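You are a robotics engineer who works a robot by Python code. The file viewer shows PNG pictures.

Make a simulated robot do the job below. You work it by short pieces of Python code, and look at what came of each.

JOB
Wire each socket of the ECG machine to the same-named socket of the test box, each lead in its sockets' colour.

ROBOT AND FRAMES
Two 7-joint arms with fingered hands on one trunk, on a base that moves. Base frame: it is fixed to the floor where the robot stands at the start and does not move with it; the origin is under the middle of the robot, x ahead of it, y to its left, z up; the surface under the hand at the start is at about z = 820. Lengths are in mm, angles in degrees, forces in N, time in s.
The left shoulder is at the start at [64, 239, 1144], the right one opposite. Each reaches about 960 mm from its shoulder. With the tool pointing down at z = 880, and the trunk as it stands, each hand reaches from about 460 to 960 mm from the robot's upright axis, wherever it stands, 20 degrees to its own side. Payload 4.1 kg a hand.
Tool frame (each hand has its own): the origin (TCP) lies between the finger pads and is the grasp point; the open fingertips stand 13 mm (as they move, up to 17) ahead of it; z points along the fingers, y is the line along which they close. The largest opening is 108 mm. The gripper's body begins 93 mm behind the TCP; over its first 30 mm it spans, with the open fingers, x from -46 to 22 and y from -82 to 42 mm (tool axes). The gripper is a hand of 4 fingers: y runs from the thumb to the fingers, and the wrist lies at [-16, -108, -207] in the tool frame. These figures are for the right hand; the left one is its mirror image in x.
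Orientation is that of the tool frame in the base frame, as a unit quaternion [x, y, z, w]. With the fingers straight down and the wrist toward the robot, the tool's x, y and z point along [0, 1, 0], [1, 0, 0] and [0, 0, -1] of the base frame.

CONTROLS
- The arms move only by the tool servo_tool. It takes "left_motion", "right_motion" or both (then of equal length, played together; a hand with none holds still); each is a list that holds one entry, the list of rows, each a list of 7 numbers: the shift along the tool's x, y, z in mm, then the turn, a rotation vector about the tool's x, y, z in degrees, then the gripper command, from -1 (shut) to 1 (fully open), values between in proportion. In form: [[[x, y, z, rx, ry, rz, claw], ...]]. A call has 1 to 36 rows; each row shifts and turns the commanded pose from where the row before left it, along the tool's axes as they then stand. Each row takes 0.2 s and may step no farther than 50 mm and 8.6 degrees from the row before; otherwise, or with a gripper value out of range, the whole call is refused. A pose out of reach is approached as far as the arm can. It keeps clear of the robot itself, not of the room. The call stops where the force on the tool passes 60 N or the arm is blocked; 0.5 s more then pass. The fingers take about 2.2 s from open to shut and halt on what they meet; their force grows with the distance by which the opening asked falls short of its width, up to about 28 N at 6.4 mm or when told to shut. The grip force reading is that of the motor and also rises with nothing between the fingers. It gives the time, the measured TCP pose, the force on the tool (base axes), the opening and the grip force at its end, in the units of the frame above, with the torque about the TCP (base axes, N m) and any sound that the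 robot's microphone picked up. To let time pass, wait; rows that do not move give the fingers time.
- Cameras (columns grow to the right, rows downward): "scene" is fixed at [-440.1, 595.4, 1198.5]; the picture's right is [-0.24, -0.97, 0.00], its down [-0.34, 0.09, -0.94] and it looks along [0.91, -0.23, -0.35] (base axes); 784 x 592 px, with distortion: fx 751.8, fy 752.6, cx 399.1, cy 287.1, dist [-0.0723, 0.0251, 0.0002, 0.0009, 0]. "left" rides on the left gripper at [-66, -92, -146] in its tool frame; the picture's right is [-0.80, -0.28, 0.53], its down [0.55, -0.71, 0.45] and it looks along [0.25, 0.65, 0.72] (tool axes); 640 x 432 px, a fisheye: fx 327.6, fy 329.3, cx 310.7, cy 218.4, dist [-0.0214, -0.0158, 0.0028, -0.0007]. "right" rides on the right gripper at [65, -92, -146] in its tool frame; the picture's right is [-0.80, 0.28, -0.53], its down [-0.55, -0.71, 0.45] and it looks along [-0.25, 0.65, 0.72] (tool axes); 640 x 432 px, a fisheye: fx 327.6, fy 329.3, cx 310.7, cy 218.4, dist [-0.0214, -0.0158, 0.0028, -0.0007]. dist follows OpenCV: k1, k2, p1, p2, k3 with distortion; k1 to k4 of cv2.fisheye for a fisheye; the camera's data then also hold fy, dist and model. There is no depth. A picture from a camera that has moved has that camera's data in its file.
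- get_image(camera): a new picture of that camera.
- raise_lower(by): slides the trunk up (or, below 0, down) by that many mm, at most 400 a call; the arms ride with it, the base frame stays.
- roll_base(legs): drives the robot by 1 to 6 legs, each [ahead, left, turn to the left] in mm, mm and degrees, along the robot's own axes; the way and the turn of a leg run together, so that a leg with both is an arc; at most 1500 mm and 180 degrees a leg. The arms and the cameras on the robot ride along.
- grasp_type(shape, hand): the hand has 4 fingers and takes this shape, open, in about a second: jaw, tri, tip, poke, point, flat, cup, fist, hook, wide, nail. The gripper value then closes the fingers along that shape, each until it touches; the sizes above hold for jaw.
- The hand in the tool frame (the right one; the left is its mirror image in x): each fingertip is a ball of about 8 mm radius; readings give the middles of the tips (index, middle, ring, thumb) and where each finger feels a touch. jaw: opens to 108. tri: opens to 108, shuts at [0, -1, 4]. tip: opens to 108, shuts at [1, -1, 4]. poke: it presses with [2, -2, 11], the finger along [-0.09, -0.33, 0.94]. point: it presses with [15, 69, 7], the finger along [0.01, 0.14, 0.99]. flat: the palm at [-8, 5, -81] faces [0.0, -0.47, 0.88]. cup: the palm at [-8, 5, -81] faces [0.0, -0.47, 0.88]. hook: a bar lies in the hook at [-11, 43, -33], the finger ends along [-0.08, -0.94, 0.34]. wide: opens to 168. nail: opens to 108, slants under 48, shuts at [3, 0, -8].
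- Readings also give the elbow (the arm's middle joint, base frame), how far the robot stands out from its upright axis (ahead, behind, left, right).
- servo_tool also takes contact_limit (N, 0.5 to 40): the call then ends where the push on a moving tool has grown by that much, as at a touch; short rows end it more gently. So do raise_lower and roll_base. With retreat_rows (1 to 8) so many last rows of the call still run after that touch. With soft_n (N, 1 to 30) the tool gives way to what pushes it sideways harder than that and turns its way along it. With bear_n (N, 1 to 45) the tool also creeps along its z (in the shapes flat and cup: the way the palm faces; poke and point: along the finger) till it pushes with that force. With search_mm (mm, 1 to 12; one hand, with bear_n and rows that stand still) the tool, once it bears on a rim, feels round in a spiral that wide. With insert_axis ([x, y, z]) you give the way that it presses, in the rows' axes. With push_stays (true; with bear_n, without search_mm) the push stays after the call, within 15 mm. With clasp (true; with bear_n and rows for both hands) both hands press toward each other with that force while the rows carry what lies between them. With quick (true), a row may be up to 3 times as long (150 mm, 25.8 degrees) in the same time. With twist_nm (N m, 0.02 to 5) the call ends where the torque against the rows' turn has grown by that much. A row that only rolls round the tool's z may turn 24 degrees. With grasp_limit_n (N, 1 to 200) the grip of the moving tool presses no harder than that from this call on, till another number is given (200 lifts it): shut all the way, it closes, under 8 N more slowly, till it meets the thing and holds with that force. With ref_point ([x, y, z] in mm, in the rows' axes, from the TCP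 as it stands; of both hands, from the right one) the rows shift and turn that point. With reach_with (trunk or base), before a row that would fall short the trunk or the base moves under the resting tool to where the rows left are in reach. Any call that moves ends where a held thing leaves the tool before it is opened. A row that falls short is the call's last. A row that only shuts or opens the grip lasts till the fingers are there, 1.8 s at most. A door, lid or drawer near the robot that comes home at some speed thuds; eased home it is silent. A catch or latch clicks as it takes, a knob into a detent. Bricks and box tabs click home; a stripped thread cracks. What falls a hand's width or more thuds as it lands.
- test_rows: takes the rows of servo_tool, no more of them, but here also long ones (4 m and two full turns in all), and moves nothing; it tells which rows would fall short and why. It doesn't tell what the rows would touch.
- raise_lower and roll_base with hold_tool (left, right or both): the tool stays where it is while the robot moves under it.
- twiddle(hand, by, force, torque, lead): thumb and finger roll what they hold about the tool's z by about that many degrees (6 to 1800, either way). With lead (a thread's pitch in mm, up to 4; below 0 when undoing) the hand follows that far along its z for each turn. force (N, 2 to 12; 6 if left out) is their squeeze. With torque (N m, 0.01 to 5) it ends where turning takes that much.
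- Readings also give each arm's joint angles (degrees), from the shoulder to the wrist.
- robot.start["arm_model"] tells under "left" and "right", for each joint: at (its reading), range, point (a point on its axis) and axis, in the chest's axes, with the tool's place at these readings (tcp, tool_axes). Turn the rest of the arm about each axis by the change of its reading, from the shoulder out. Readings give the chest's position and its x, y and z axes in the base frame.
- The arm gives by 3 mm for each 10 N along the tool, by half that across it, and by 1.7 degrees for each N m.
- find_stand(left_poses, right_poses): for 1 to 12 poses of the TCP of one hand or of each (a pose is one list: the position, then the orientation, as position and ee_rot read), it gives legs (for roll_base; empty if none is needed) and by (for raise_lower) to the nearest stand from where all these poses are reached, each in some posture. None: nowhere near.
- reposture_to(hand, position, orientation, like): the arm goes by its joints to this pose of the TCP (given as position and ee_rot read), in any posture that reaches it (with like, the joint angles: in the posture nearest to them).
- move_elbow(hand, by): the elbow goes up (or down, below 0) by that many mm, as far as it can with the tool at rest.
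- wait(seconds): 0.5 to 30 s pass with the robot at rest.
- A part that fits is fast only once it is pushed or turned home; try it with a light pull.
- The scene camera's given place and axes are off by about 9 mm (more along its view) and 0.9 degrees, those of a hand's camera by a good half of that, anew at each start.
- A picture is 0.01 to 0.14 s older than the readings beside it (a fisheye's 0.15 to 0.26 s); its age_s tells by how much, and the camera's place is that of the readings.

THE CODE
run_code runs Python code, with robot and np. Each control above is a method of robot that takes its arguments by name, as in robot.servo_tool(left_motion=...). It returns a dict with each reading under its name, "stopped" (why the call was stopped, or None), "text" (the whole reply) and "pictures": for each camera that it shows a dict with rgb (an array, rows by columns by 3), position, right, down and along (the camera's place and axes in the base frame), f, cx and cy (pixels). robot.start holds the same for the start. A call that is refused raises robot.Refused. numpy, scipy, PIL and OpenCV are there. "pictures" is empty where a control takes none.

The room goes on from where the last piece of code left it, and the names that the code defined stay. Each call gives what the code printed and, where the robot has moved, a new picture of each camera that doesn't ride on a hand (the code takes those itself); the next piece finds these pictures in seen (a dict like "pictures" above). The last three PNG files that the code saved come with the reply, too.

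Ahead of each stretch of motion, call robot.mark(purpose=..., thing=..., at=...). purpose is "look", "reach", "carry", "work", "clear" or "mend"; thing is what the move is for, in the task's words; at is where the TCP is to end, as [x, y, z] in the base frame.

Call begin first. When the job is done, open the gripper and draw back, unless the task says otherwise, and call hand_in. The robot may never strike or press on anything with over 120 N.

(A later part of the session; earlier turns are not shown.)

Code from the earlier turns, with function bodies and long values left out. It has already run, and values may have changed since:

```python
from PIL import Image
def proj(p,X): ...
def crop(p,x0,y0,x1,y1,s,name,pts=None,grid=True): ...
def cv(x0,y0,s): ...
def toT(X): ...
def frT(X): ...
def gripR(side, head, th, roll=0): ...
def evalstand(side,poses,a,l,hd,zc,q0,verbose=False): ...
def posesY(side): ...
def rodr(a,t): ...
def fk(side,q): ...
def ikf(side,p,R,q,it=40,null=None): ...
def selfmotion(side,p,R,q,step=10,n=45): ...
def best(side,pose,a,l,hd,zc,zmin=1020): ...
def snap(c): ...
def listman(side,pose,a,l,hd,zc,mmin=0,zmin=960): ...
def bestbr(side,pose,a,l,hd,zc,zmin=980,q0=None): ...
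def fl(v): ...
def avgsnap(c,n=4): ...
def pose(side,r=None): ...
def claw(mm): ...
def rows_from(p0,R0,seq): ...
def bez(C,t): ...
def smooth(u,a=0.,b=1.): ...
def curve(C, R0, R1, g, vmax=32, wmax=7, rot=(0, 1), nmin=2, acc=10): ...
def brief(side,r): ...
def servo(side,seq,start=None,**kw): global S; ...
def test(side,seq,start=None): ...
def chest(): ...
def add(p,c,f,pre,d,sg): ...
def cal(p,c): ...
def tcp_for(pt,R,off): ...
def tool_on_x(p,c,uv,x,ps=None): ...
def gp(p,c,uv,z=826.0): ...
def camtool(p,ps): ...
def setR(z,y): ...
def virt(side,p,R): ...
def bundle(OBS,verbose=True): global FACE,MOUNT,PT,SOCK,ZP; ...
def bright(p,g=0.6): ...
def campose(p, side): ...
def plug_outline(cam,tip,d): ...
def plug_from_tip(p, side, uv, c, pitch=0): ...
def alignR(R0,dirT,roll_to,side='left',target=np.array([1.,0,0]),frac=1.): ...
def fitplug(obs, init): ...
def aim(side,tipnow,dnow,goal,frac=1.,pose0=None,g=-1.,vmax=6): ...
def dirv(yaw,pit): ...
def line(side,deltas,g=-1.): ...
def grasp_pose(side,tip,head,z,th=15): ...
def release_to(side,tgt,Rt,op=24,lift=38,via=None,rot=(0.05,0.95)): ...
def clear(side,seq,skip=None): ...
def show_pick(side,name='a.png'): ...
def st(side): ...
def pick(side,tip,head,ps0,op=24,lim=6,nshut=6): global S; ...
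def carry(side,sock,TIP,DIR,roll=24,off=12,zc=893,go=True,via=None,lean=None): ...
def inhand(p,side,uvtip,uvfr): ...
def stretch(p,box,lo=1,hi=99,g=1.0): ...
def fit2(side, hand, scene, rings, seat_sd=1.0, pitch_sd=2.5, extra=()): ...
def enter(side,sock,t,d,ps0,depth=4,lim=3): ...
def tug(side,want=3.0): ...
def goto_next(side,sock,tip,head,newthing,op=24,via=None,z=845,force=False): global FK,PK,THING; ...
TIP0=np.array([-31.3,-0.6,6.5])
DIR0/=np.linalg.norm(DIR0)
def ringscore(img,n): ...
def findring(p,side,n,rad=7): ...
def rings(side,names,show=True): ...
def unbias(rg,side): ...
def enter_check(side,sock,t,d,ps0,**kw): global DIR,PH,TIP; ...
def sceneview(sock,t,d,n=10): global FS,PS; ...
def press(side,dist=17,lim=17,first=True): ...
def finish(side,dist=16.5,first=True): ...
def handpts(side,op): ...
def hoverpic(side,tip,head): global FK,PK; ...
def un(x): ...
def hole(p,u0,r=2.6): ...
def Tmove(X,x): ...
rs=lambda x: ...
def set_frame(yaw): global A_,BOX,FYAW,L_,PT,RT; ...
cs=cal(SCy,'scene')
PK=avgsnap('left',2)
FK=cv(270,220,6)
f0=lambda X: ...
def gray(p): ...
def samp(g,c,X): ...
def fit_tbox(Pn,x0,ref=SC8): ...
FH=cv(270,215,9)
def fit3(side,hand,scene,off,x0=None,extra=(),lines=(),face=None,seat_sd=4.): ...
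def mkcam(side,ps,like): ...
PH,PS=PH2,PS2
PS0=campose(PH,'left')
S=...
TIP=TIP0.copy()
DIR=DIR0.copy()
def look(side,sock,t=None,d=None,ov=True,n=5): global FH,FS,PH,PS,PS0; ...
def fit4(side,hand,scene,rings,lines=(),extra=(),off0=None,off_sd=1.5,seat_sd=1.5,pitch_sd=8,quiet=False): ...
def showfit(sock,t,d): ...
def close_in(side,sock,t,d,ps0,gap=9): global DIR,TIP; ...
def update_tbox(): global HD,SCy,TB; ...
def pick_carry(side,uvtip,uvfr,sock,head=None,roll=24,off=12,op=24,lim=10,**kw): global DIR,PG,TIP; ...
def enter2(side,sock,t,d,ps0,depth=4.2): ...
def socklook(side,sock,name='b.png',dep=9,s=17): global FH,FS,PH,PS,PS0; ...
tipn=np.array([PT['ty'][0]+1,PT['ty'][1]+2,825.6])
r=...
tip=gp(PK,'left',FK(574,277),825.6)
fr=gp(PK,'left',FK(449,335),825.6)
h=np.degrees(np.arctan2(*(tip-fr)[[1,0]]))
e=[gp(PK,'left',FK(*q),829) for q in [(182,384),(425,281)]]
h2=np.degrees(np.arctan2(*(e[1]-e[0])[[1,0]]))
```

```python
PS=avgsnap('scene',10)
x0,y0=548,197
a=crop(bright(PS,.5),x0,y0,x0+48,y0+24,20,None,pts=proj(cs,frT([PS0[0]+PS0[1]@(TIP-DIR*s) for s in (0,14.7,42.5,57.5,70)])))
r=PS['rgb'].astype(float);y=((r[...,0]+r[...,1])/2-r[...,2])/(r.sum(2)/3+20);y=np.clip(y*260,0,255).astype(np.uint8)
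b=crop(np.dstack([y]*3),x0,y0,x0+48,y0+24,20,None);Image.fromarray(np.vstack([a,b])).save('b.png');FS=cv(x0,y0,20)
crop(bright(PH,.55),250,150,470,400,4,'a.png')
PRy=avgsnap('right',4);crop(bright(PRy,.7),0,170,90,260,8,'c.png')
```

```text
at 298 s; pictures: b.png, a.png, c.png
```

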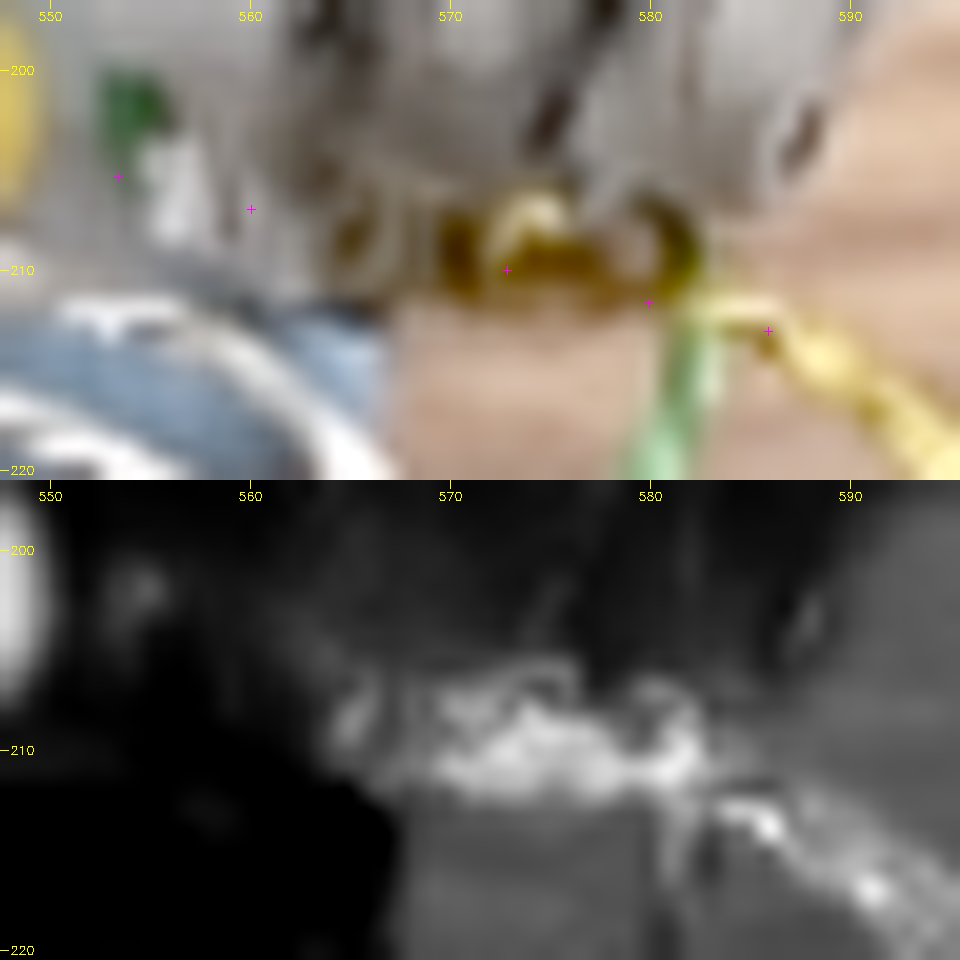

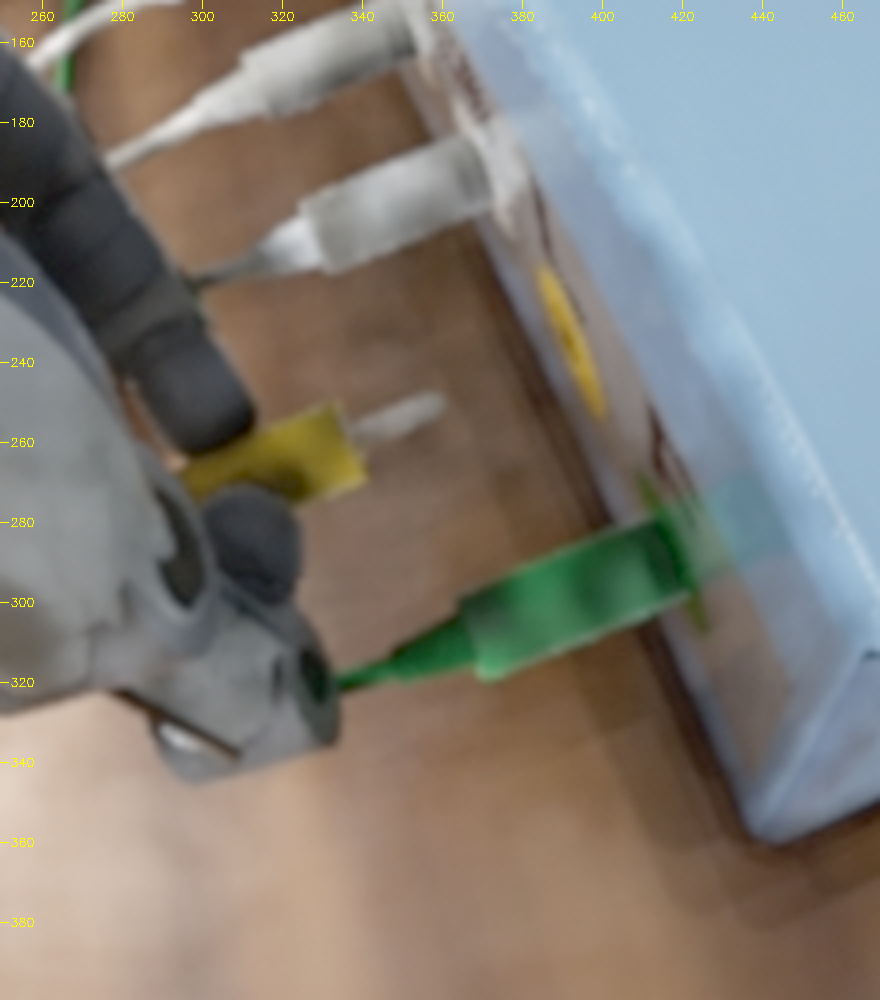

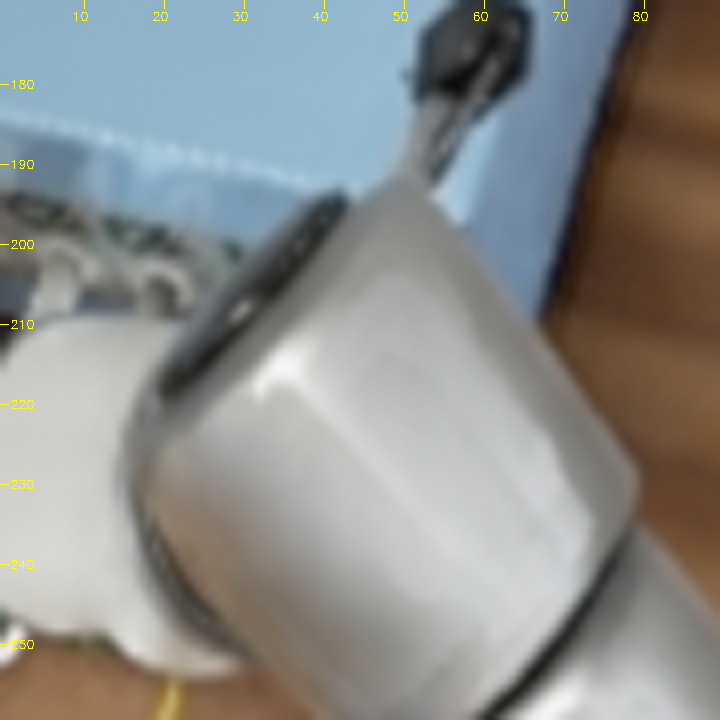

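```python
F4=cv(250,150,4)
PT['rF']=PT['TF']-[28,0,0];PT['rC6']=PT['TC6']-[28,0,0]
rg={'TL':FH(830,182),'rF':F4(469,641),'rC6':F4(314,238)}
for ln in [[('scene',FS(640,284),.6),('scene',FS(720,303),.6)],[]]:
    t,d,ps0=fit4('left',[(0,FH(553,313),1.0),(14.7,FH(343,402),.5)],[(42.5,FS(515,253),.6)],rg,lines=ln,off0=np.array([-1.5,-1,-0.5]),pitch_sd=6)
    print(PT['TL']-t)
    if ln:t1,d1,ps1=t,d,ps0
```

```text
tip [ 674.82 -345.99  867.05] yaw,pitch [ 2.09 -1.82] cam off [-2.34 -0.7  -0.53] sd [0.34 1.4  2.35 2.36 2.55] 
res [ 0.7 -0.4 -0.2  0.2  0.4  0.7  0.1 -0.3  0.4  1.1 -0.5 -0.8 -0.1 -0.1 -0.6  0.2 -0.   0.4 -0.6  0.3] 
in tool [-33.04   0.87   6.82] [-0.96 -0.01  0.28] seat [ 0.    1.15 -2.97]
[18.54 -0.1   0.87]
tip [ 674.72 -344.83  864.95] yaw,pitch [ 3.98 -5.01] cam off [-2.34 -0.66 -0.61] sd [0.38 1.92 3.34 3.34 4.63] 
res [ 0.4 -0.3 -0.1  0.2  0.4  0.4  0.4  1.1 -0.5 -0.7 -0.1 -0.2 -0.6  0.2 -0.1  0.4 -0.6  0.8] 
in tool [-32.5    2.13   8.68] [-0.94  0.03  0.33] seat [ 0.    1.15 -2.86]
[18.64 -1.26  2.97]
at 298 s; pictures: none, as the robot has not moved
```

```python
t=PT['TL']-np.array([18.5,-0.1,0.8]);d=dirv(1.5,-1.0)
PSN=close_in('left','TL',t,d,ps1,gap=5.5)
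PH=avgsnap('left',3);PS=avgsnap('scene',10);PS0=campose(PH,'left');so=PT['TL']
x0,y0=536,193
crop(bright(PS,.55),x0,y0,x0+48,y0+26,20,'b.png',pts=proj(cs,frT([so]+[so-[5.5+s,0,0] for s in (0,14.7,42.5,57.5,70)])));FS=cv(x0,y0,20)
crop(bright(PH,.55),280,180,420,340,6,'a.png');FH=cv(280,180,6)
```

```text
t 299.7 stop None T [ 654.84 -347.15  864.6 ] F [ 0.32 -0.71 -0.4 ] gap 7.7 gf 2.9 q [  28.    8.   -3.   71.  -25. -105.  125.] elb [ 280. -301. 1020.] chest z 1337.3
   err [ 0.65  0.62 -0.97] [-0.54 -0.23  0.45]
   tips [-3.2, 11.7, -7.8] [-2.0, -12.4, -9.6] touch [[-1.8, 6.4, -6.0], None, None, [-1.2, -4.8, -7.6]] []
at 300 s; pictures: scene, b.png, a.png
```

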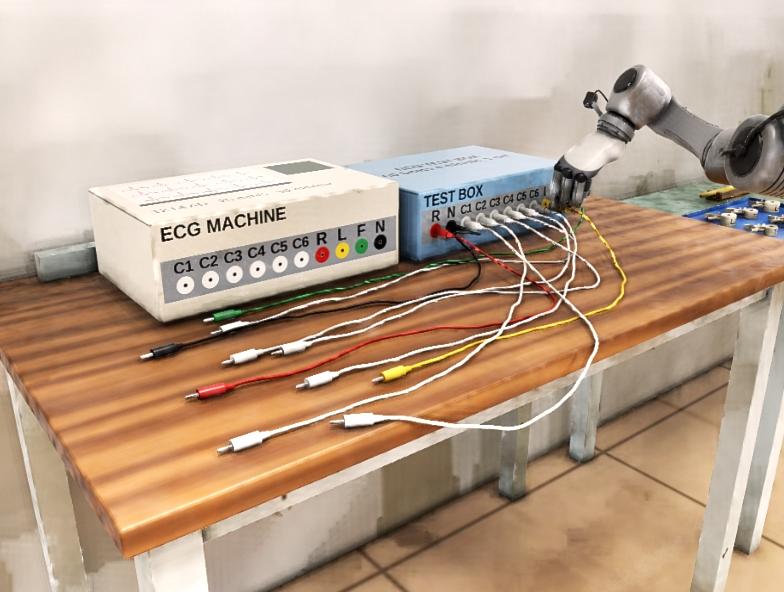

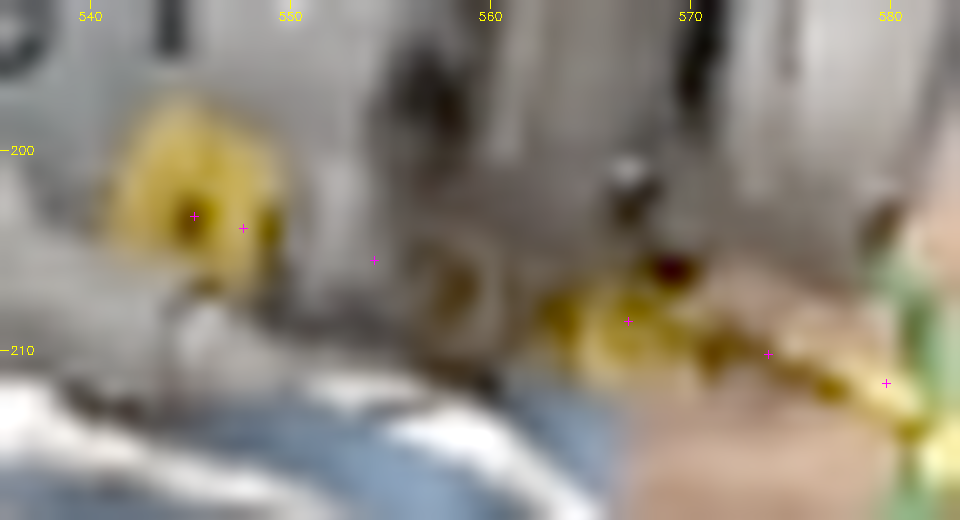

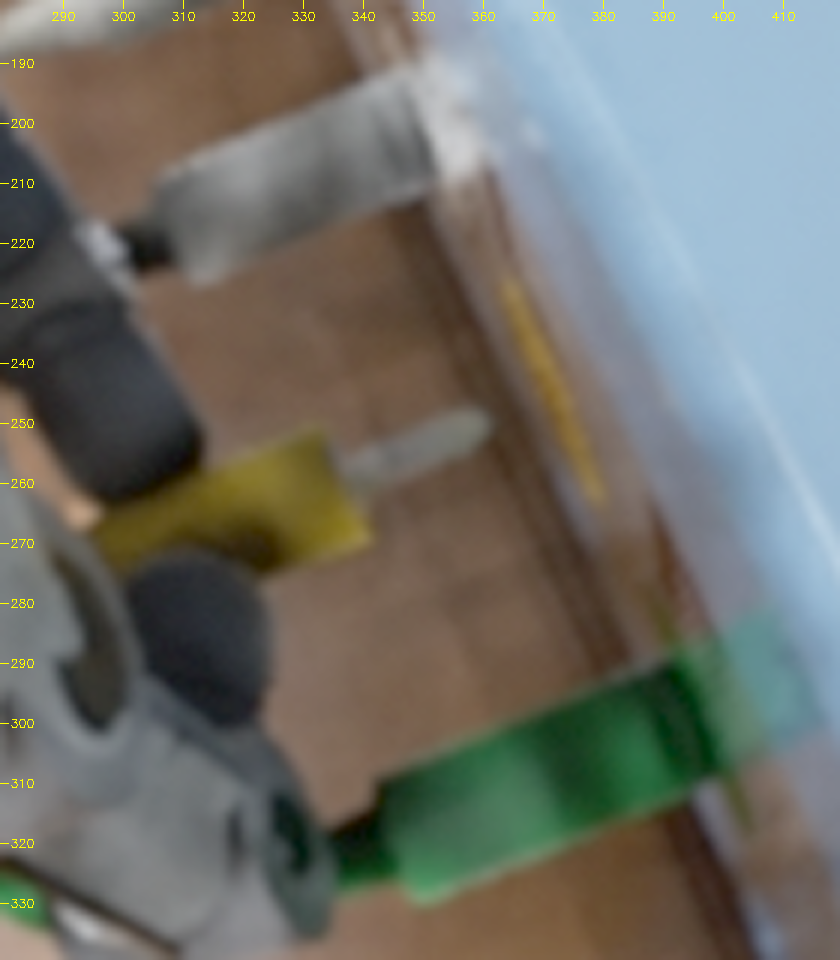

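```python
seq=line('left',[[a,0,0] for a in np.linspace(0,10,7)[1:]])
servo('left',seq,contact_limit=3);st('left')
socklook('left','TL',dep=4.5)
crop(bright(PH,.55),280,180,420,340,6,'a.png')
```

```text
t 301.6 stop stopped in row 6 (left hand): the force on the tool changed by as much as was asked; the commanded pose now lies on the row's line, as far along as the tool got T [ 662.04 -346.81  865.4 ] F [-0.09 -0.85 -0.3 ] gap 7.3 gf 3.9 q [  29.    9.   -3.   70.  -24. -104.  126.] elb [ 287. -305. 1025.] chest z 1337.3
   err [-2.8   0.34  0.8 ] [ 0.15  0.08 -0.09]
   tips [-3.2, 10.5, -7.7] [-2.0, -12.4, -9.6] touch [[-1.9, 6.4, -7.0], None, None, [-1.0, -4.5, -5.2]] []
at 302 s; pictures: scene, b.png, a.png
```

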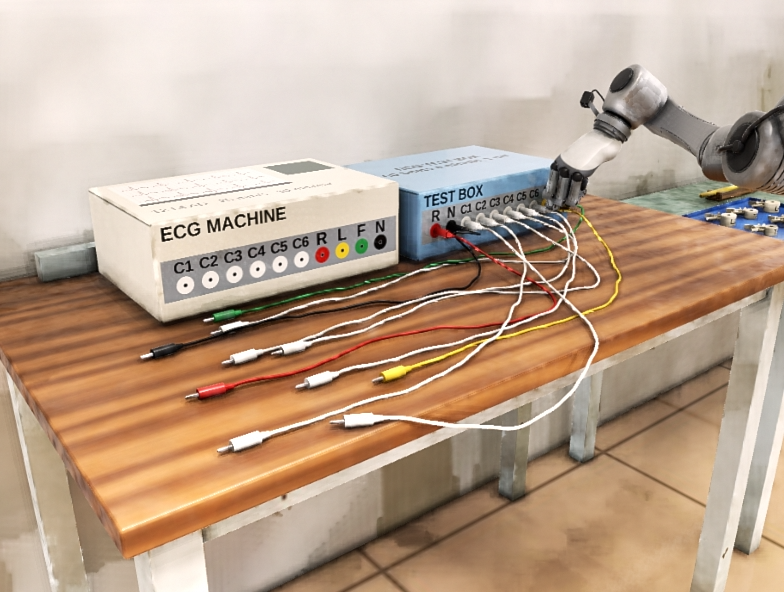

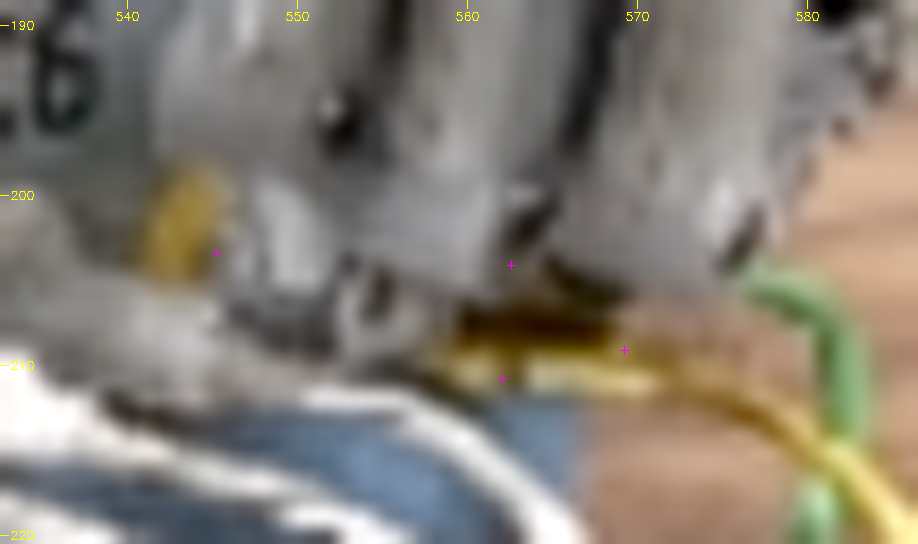

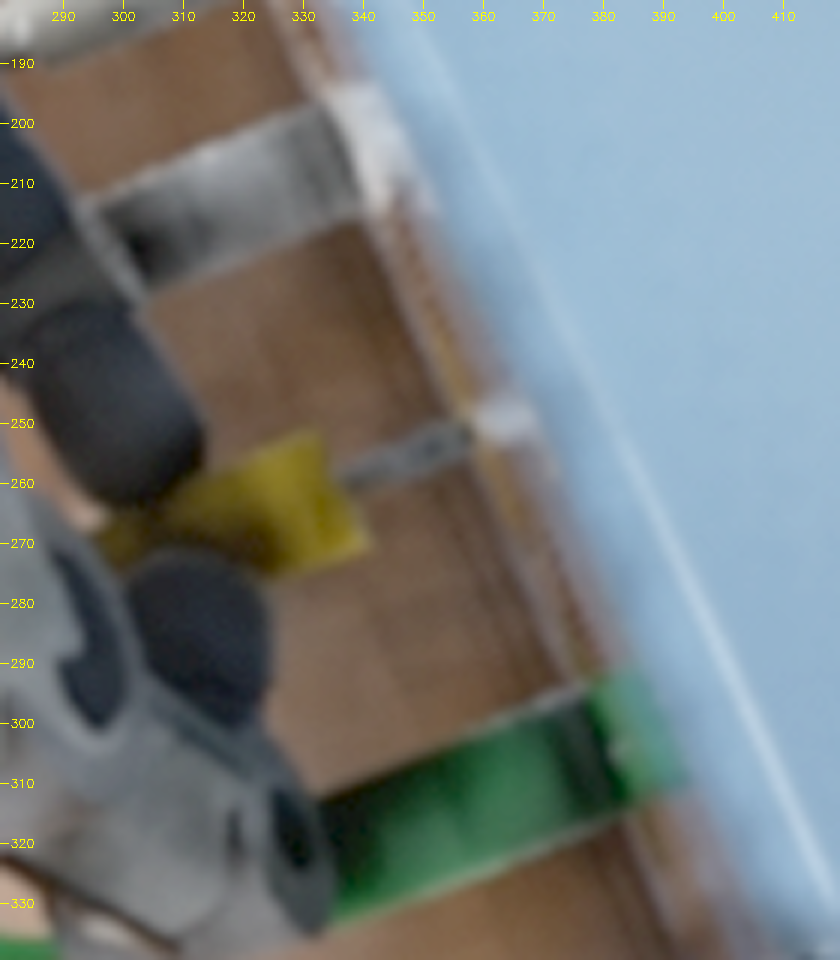

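```python
seq=line('left',[[0.3,0,0.7],[1.3,0,0.8],[2.4,0,0.8],[3.5,0,0.8],[3.5,0,0.8]])
servo('left',seq,contact_limit=3);st('left');print(S['left_torque'])
socklook('left','TL',dep=5.5)
crop(bright(PH,.55),280,180,420,340,6,'a.png')
```

```text
t 303.3 stop stopped in row 5 (left hand): the force on the tool changed by as much as was asked; the commanded pose now lies on the row's line, as far along as the tool got T [ 665.49 -347.52  867.3 ] F [-0.63  0.31  0.2 ] gap 7.2 gf 4.6 q [  30.    9.   -3.   69.  -24. -104.  125.] elb [ 290. -305. 1024.] chest z 1337.3
   err [-0.05 -0.7   1.1 ] [0. 0. 0.]
   tips [-3.3, 10.2, -7.6] [-1.7, -12.5, -8.6] touch [[-0.1, 5.3, -3.4], None, None, [2.0, -5.1, -2.5]] []
[0.04, 0.02, 0.02]
at 303 s; pictures: scene, b.png, a.png
```

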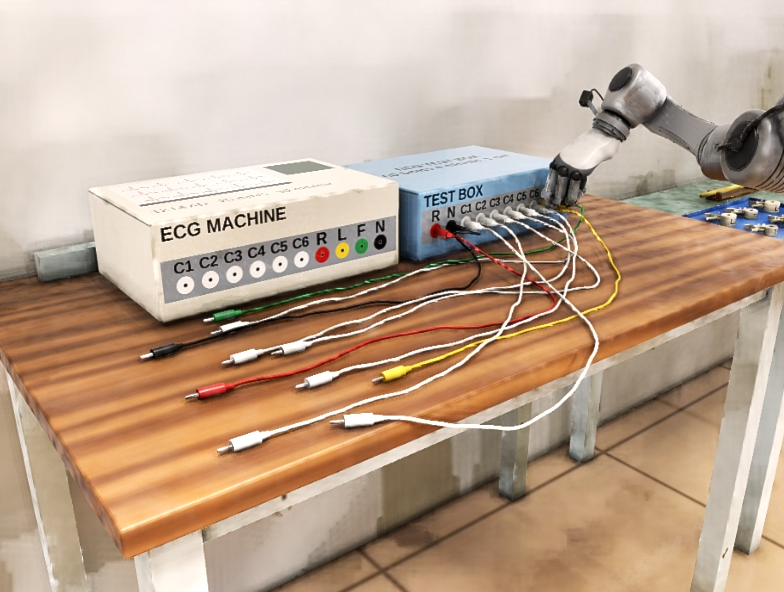

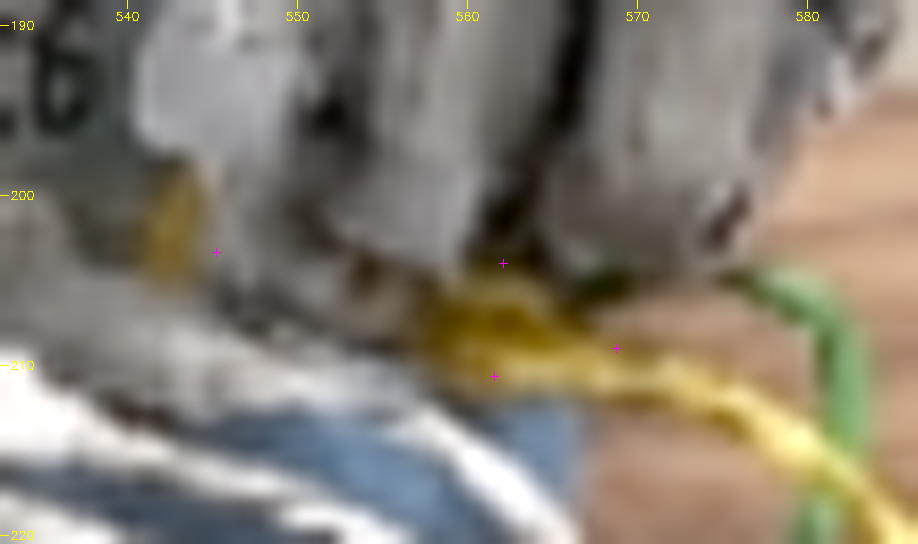

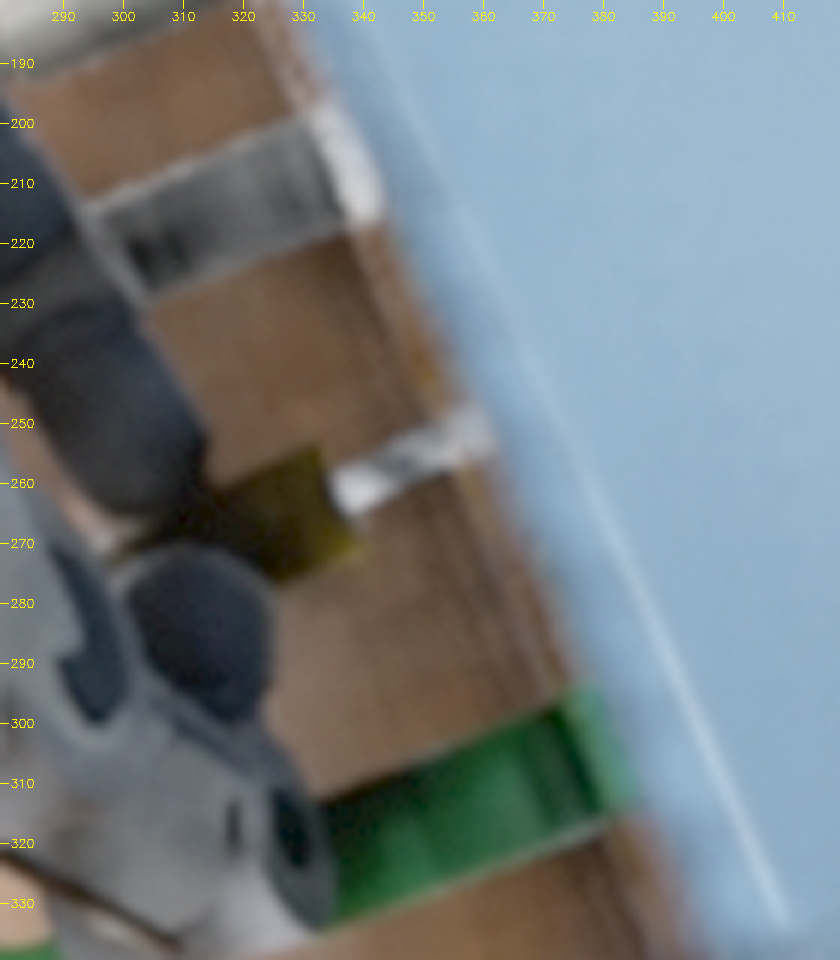

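```python
PH=avgsnap('left',5);PS=avgsnap('scene',10);PS0=campose(PH,'left')
crop(bright(PH,.5),310,235,380,285,14,'a.png');FH=cv(310,235,14)
crop(bright(PH,.55),280,180,420,340,6,'c.png');F6=cv(280,180,6)
x0,y0=545,196
r=PS['rgb'].astype(float);y=((r[...,0]+r[...,1])/2-r[...,2])/(r.sum(2)/3+20);y=np.clip(y*220,0,255).astype(np.uint8)
pts=proj(cs,frT([so-[s-2.7,0,0] for s in (14.7,42.5,57.5)]+[so-[39.8,0,6],so-[39.8,0,-6]]))
a=crop(bright(PS,.55),x0,y0,x0+40,y0+20,24,None,pts=pts);b=crop(np.dstack([y]*3),x0,y0,x0+40,y0+20,24,None,pts=pts);Image.fromarray(np.vstack([a,b])).save('b.png');FS=cv(x0,y0,24)
```

```text
at 303 s; pictures: a.png, c.png, b.png
```

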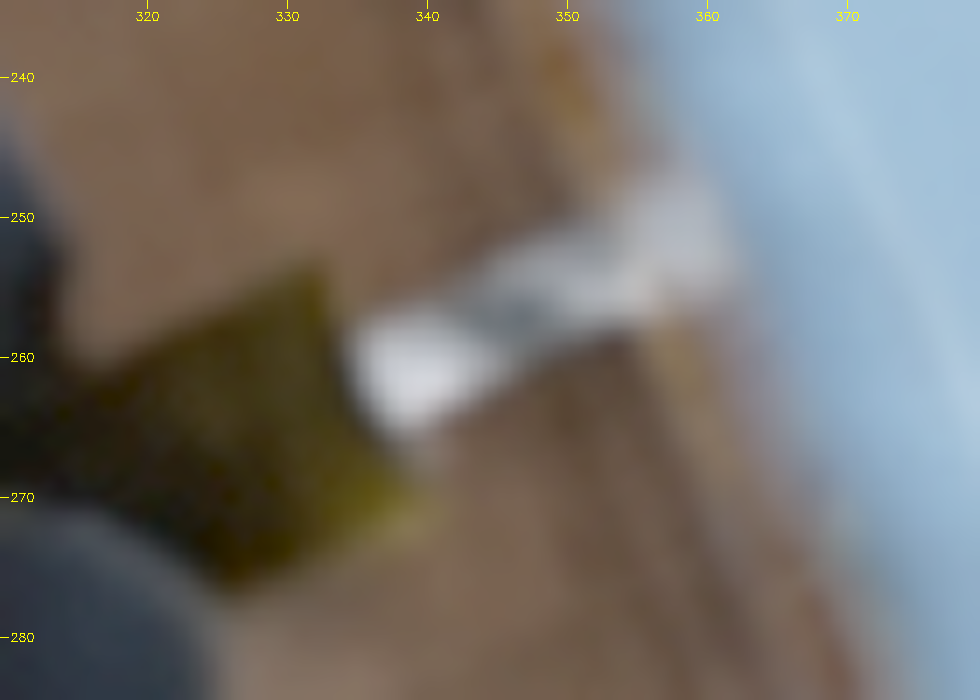

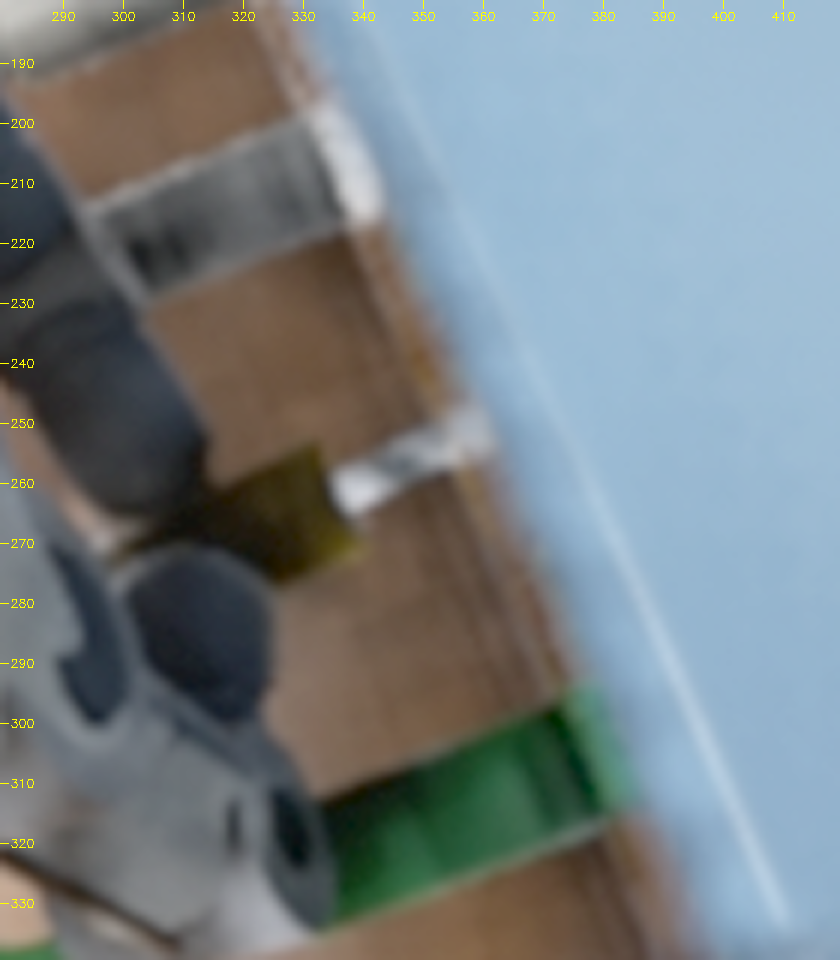

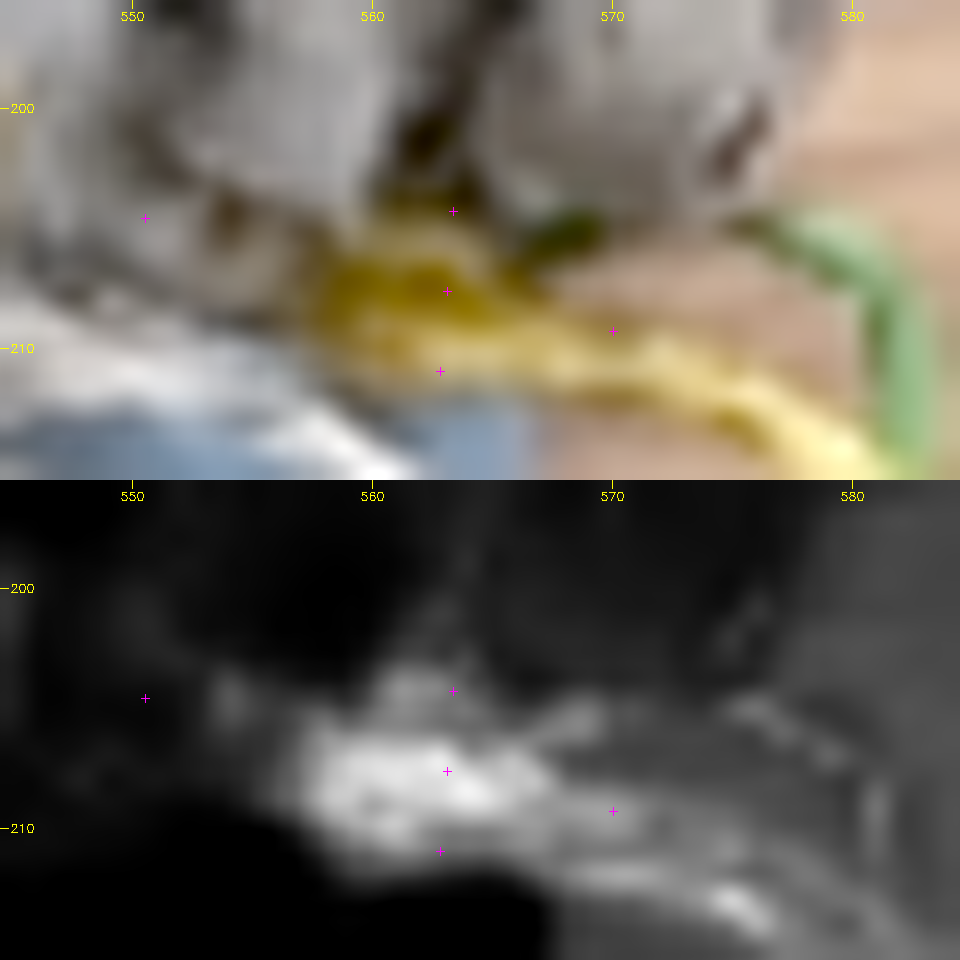

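```python
seq=line('left',[[1,0,-0.2],[2,0,-0.4],[3,0,-0.5],[3,0,-0.5],[3,0,-0.5]])
servo('left',seq,contact_limit=5.5);st('left');print(S['left_torque'],toT(S.get('left_mean force',[0,0,0])))
socklook('left','TL',dep=5.7)
crop(bright(PH,.55),280,180,420,340,6,'a.png')
```

```text
t 304.8 stop None T [ 667.14 -346.88  866.3 ] F [-5.36 -1.81  3.4 ] gap 6.3 gf 5.8 q [  30.    9.   -3.   68.  -24. -103.  126.] elb [ 289. -306. 1028.] chest z 1338.4
   err [-1.35  0.63 -0.5 ] [-0.01  0.01  0.11]
   tips [-3.3, 10.2, -7.6] [-1.7, -12.5, -8.6] touch [[0.5, 5.7, -2.6], None, None, [2.2, -7.5, -2.1]] []
[0.05, -0.03, 0.03] [-4.92 -1.25  2.91]
at 305 s; pictures: scene, b.png, a.png
```

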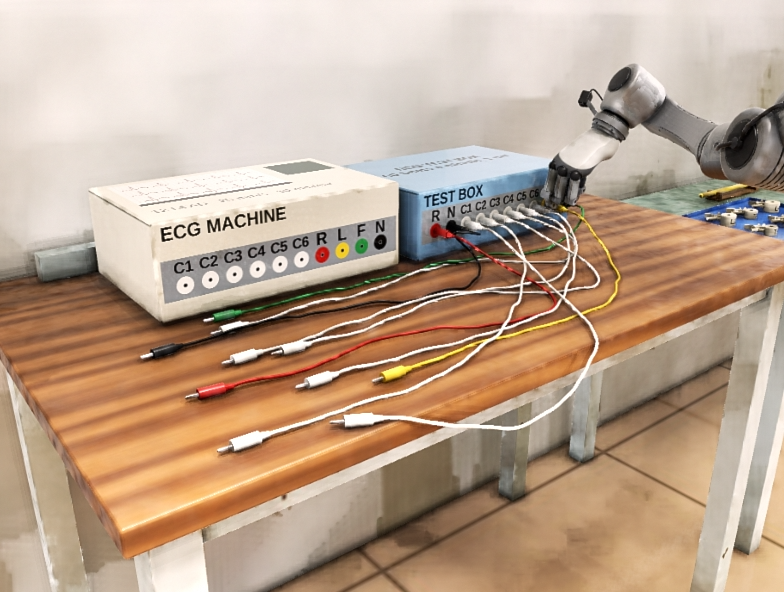

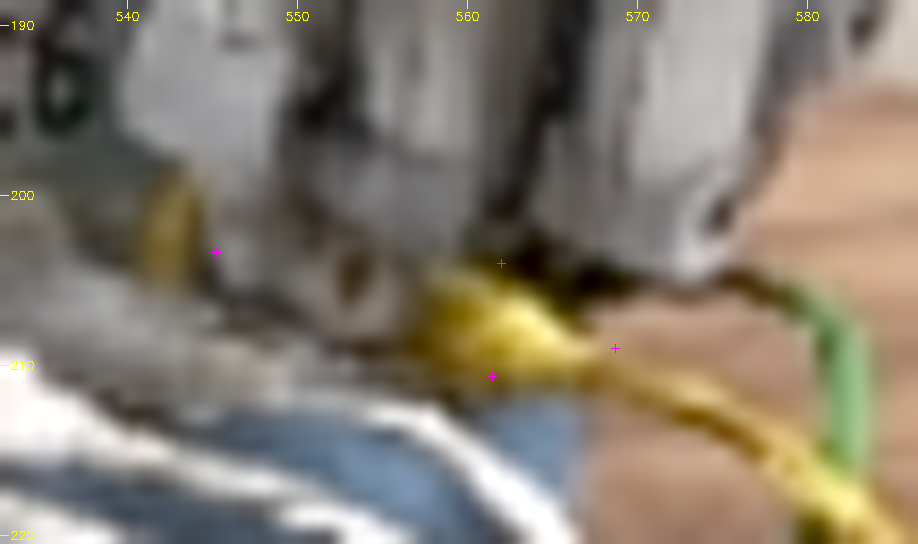

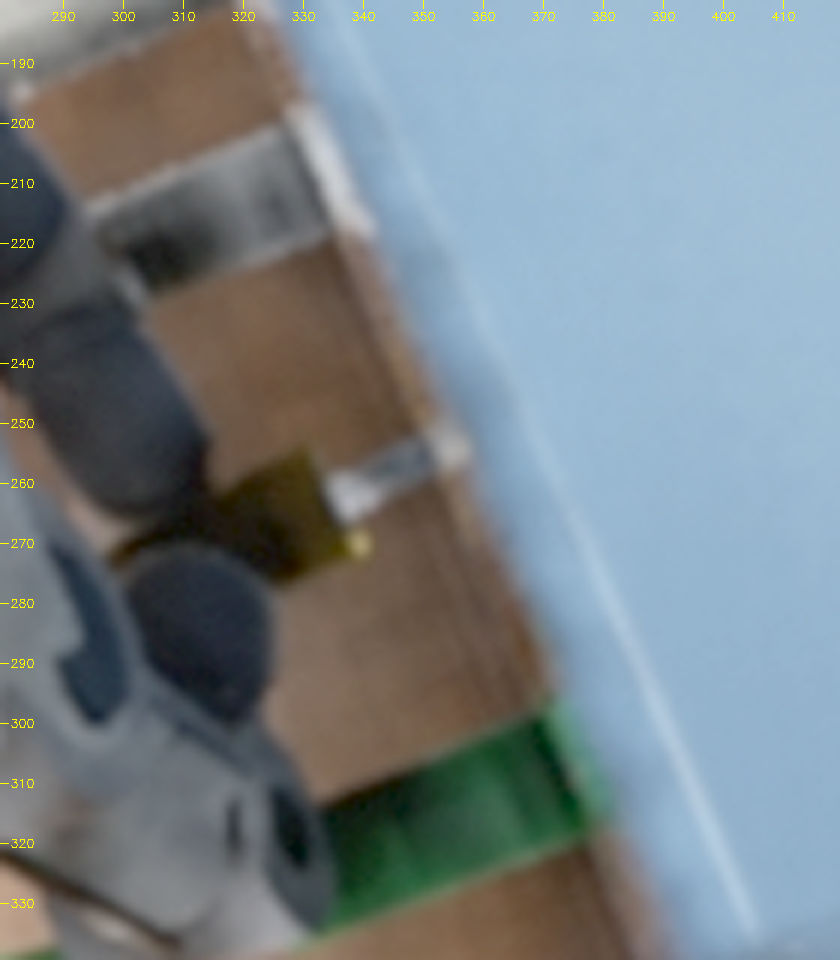

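```python
seq=line('left',[[-1.0,-0.2,1.5],[-1.0,-0.3,2.9],[0.3,-0.3,3.0],[1.8,-0.3,3.0],[3.3,-0.3,3.0],[4.8,-0.3,3.0],[4.8,-0.3,3.0],[4.8,-0.3,3.0]])
servo('left',seq[:2]);st('left')
seq=line('left',[[1.3,0,0.1],[2.8,0,0.1],[4.3,0,0.1],[5.8,0,0.1],[5.8,0,0.1],[5.8,0,0.1]])
servo('left',seq,contact_limit=4);st('left');print(S['left_torque'],toT(S.get('left_mean force',[0,0,0])))
socklook('left','TL',dep=9.5)
crop(bright(PH,.55),280,180,420,340,6,'a.png')
```

```text
t 306.4 stop None T [ 666.6  -346.17  867.5 ] F [1.16 0.54 0.6 ] gap 6.6 gf 3.0 q [  30.    9.   -3.   69.  -24. -104.  125.] elb [ 288. -304. 1029.] chest z 1338.0
   err [ 0.46  1.01 -1.7 ] [ 0.01 -0.01 -0.11]
   tips [-2.6, 11.3, -7.6] [-1.7, -12.5, -8.6] touch [[-1.0, 6.6, -2.5], None, None, [2.8, -5.1, -2.0]] []
t 307.8 stop None T [ 672.91 -346.51  869.9 ] F [-0.23  0.45 -1.4 ] gap 6.7 gf 3.2 q [  30.    9.   -3.   68.  -24. -103.  125.] elb [ 294. -307. 1028.] chest z 1338.0
   err [ 0.51 -0.34  2.3 ] [0. 0. 0.]
   tips [-2.6, 11.3, -7.6] [-1.7, -12.5, -8.6] touch [[1.8, 6.6, -2.0], None, None, [3.2, -5.0, -1.3]] []
[-0.03, 0.03, 0.01] [-1.35  0.43 -0.15]
at 308 s; pictures: scene, b.png, a.png
```

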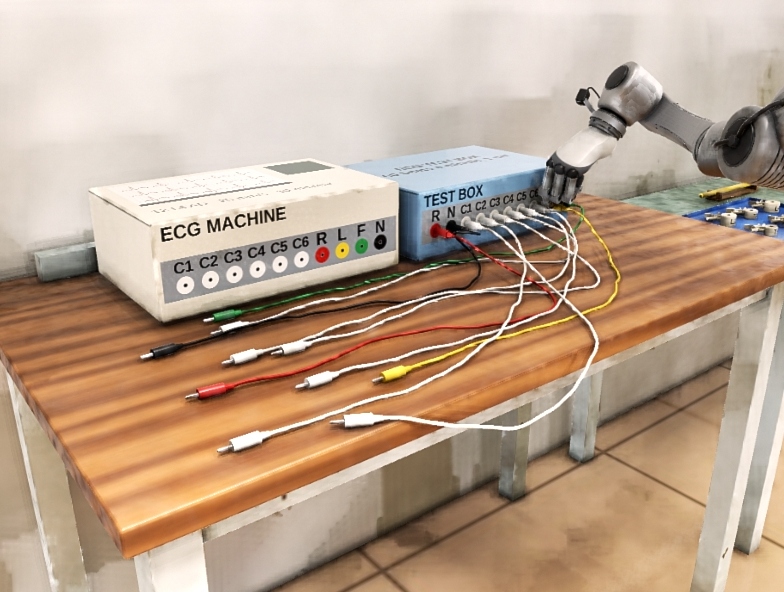

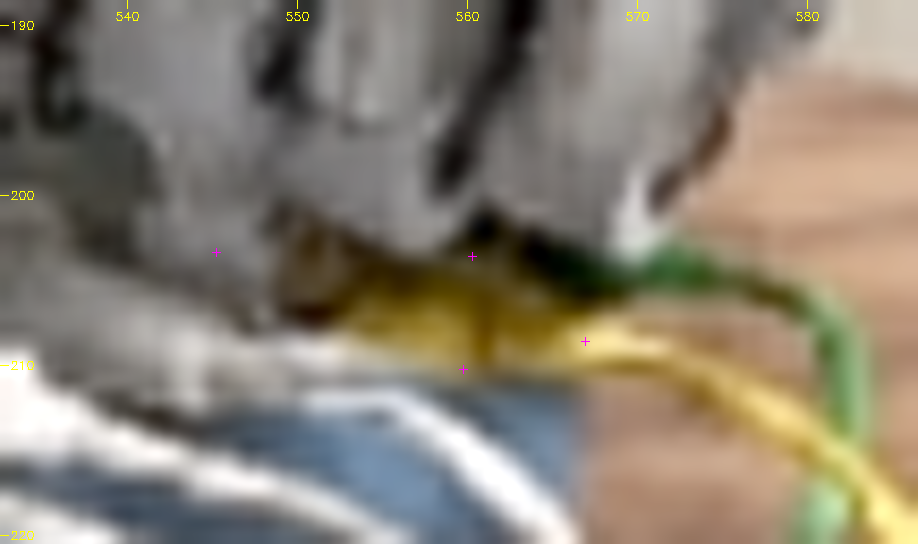

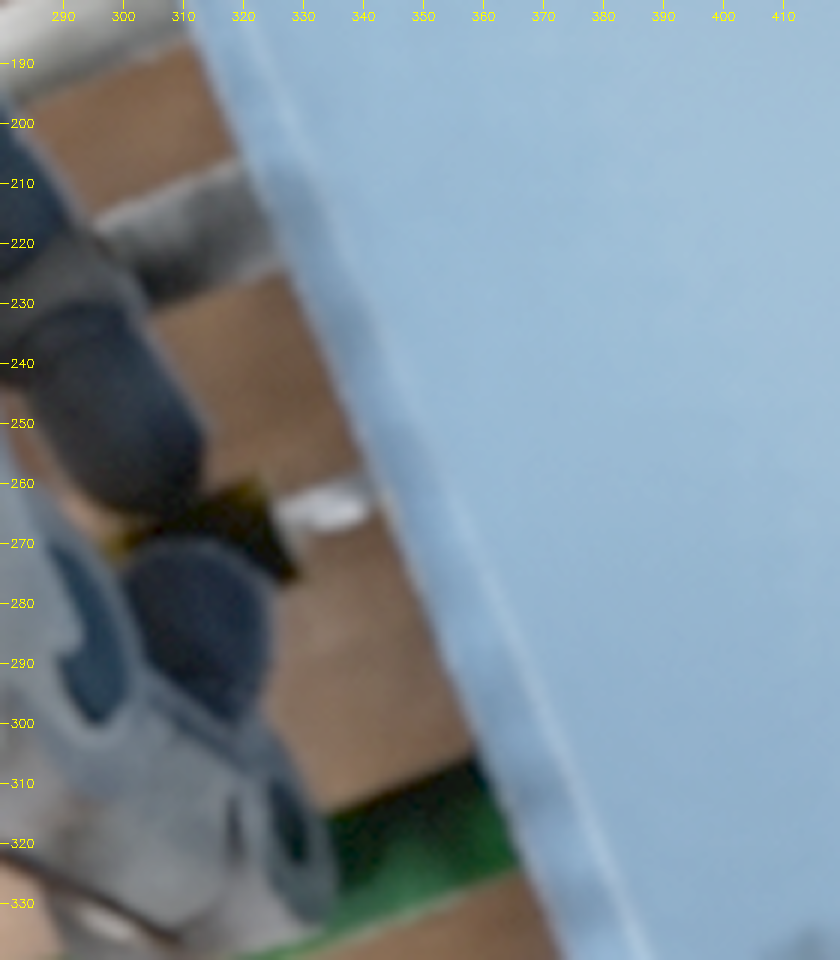

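```python
seq=line('left',[[0,0,-0.4],[0,0,-0.8],[0.3,0,-0.8]])
servo('left',seq,grasp_limit_n=12);st('left')
seq=line('left',[[1.3,0,0],[2.6,0,0],[3.9,0,0],[5.2,0,0],[5.2,0,0],[5.2,0,0]])
servo('left',seq,contact_limit=5.5);st('left');print(S['left_torque'],toT(S.get('left_mean force',[0,0,0])))
socklook('left','TL',dep=11)
crop(bright(PH,.55),260,180,400,340,6,'a.png')
```

```text
t 308.8 stop None T [ 672.64 -347.27  867.8 ] F [-1.83  0.13  0.3 ] gap 5.4 gf 5.2 q [  31.    9.   -3.   68.  -24. -103.  125.] elb [ 294. -307. 1028.] chest z 1338.0
   err [-0.57 -0.76 -1.3 ] [0. 0. 0.]
   tips [-2.6, 11.3, -7.6] [-2.1, -10.1, -8.5] touch [[0.3, 7.3, -1.9], None, None, [2.3, -5.3, -1.0]] []
t 310.5 stop None T [ 676.84 -346.23  868.2 ] F [-2.73  1.47  0.5 ] gap 4.7 gf 12.2 q [  31.   10.   -2.   66.  -24. -103.  125.] elb [ 302. -303. 1033.] chest z 1338.7
   err [-1.    1.04  0.4 ] [-0.01  0.01  0.11]
   tips [-3.7, 11.8, -7.9] [-2.1, -10.1, -8.5] touch [[0.4, 6.5, -2.4], None, None, [3.1, -3.7, -0.8]] []
[-0.02, -0.05, 0.02] [-3.54  0.95 -0.07]
at 311 s; pictures: scene, b.png, a.png
```

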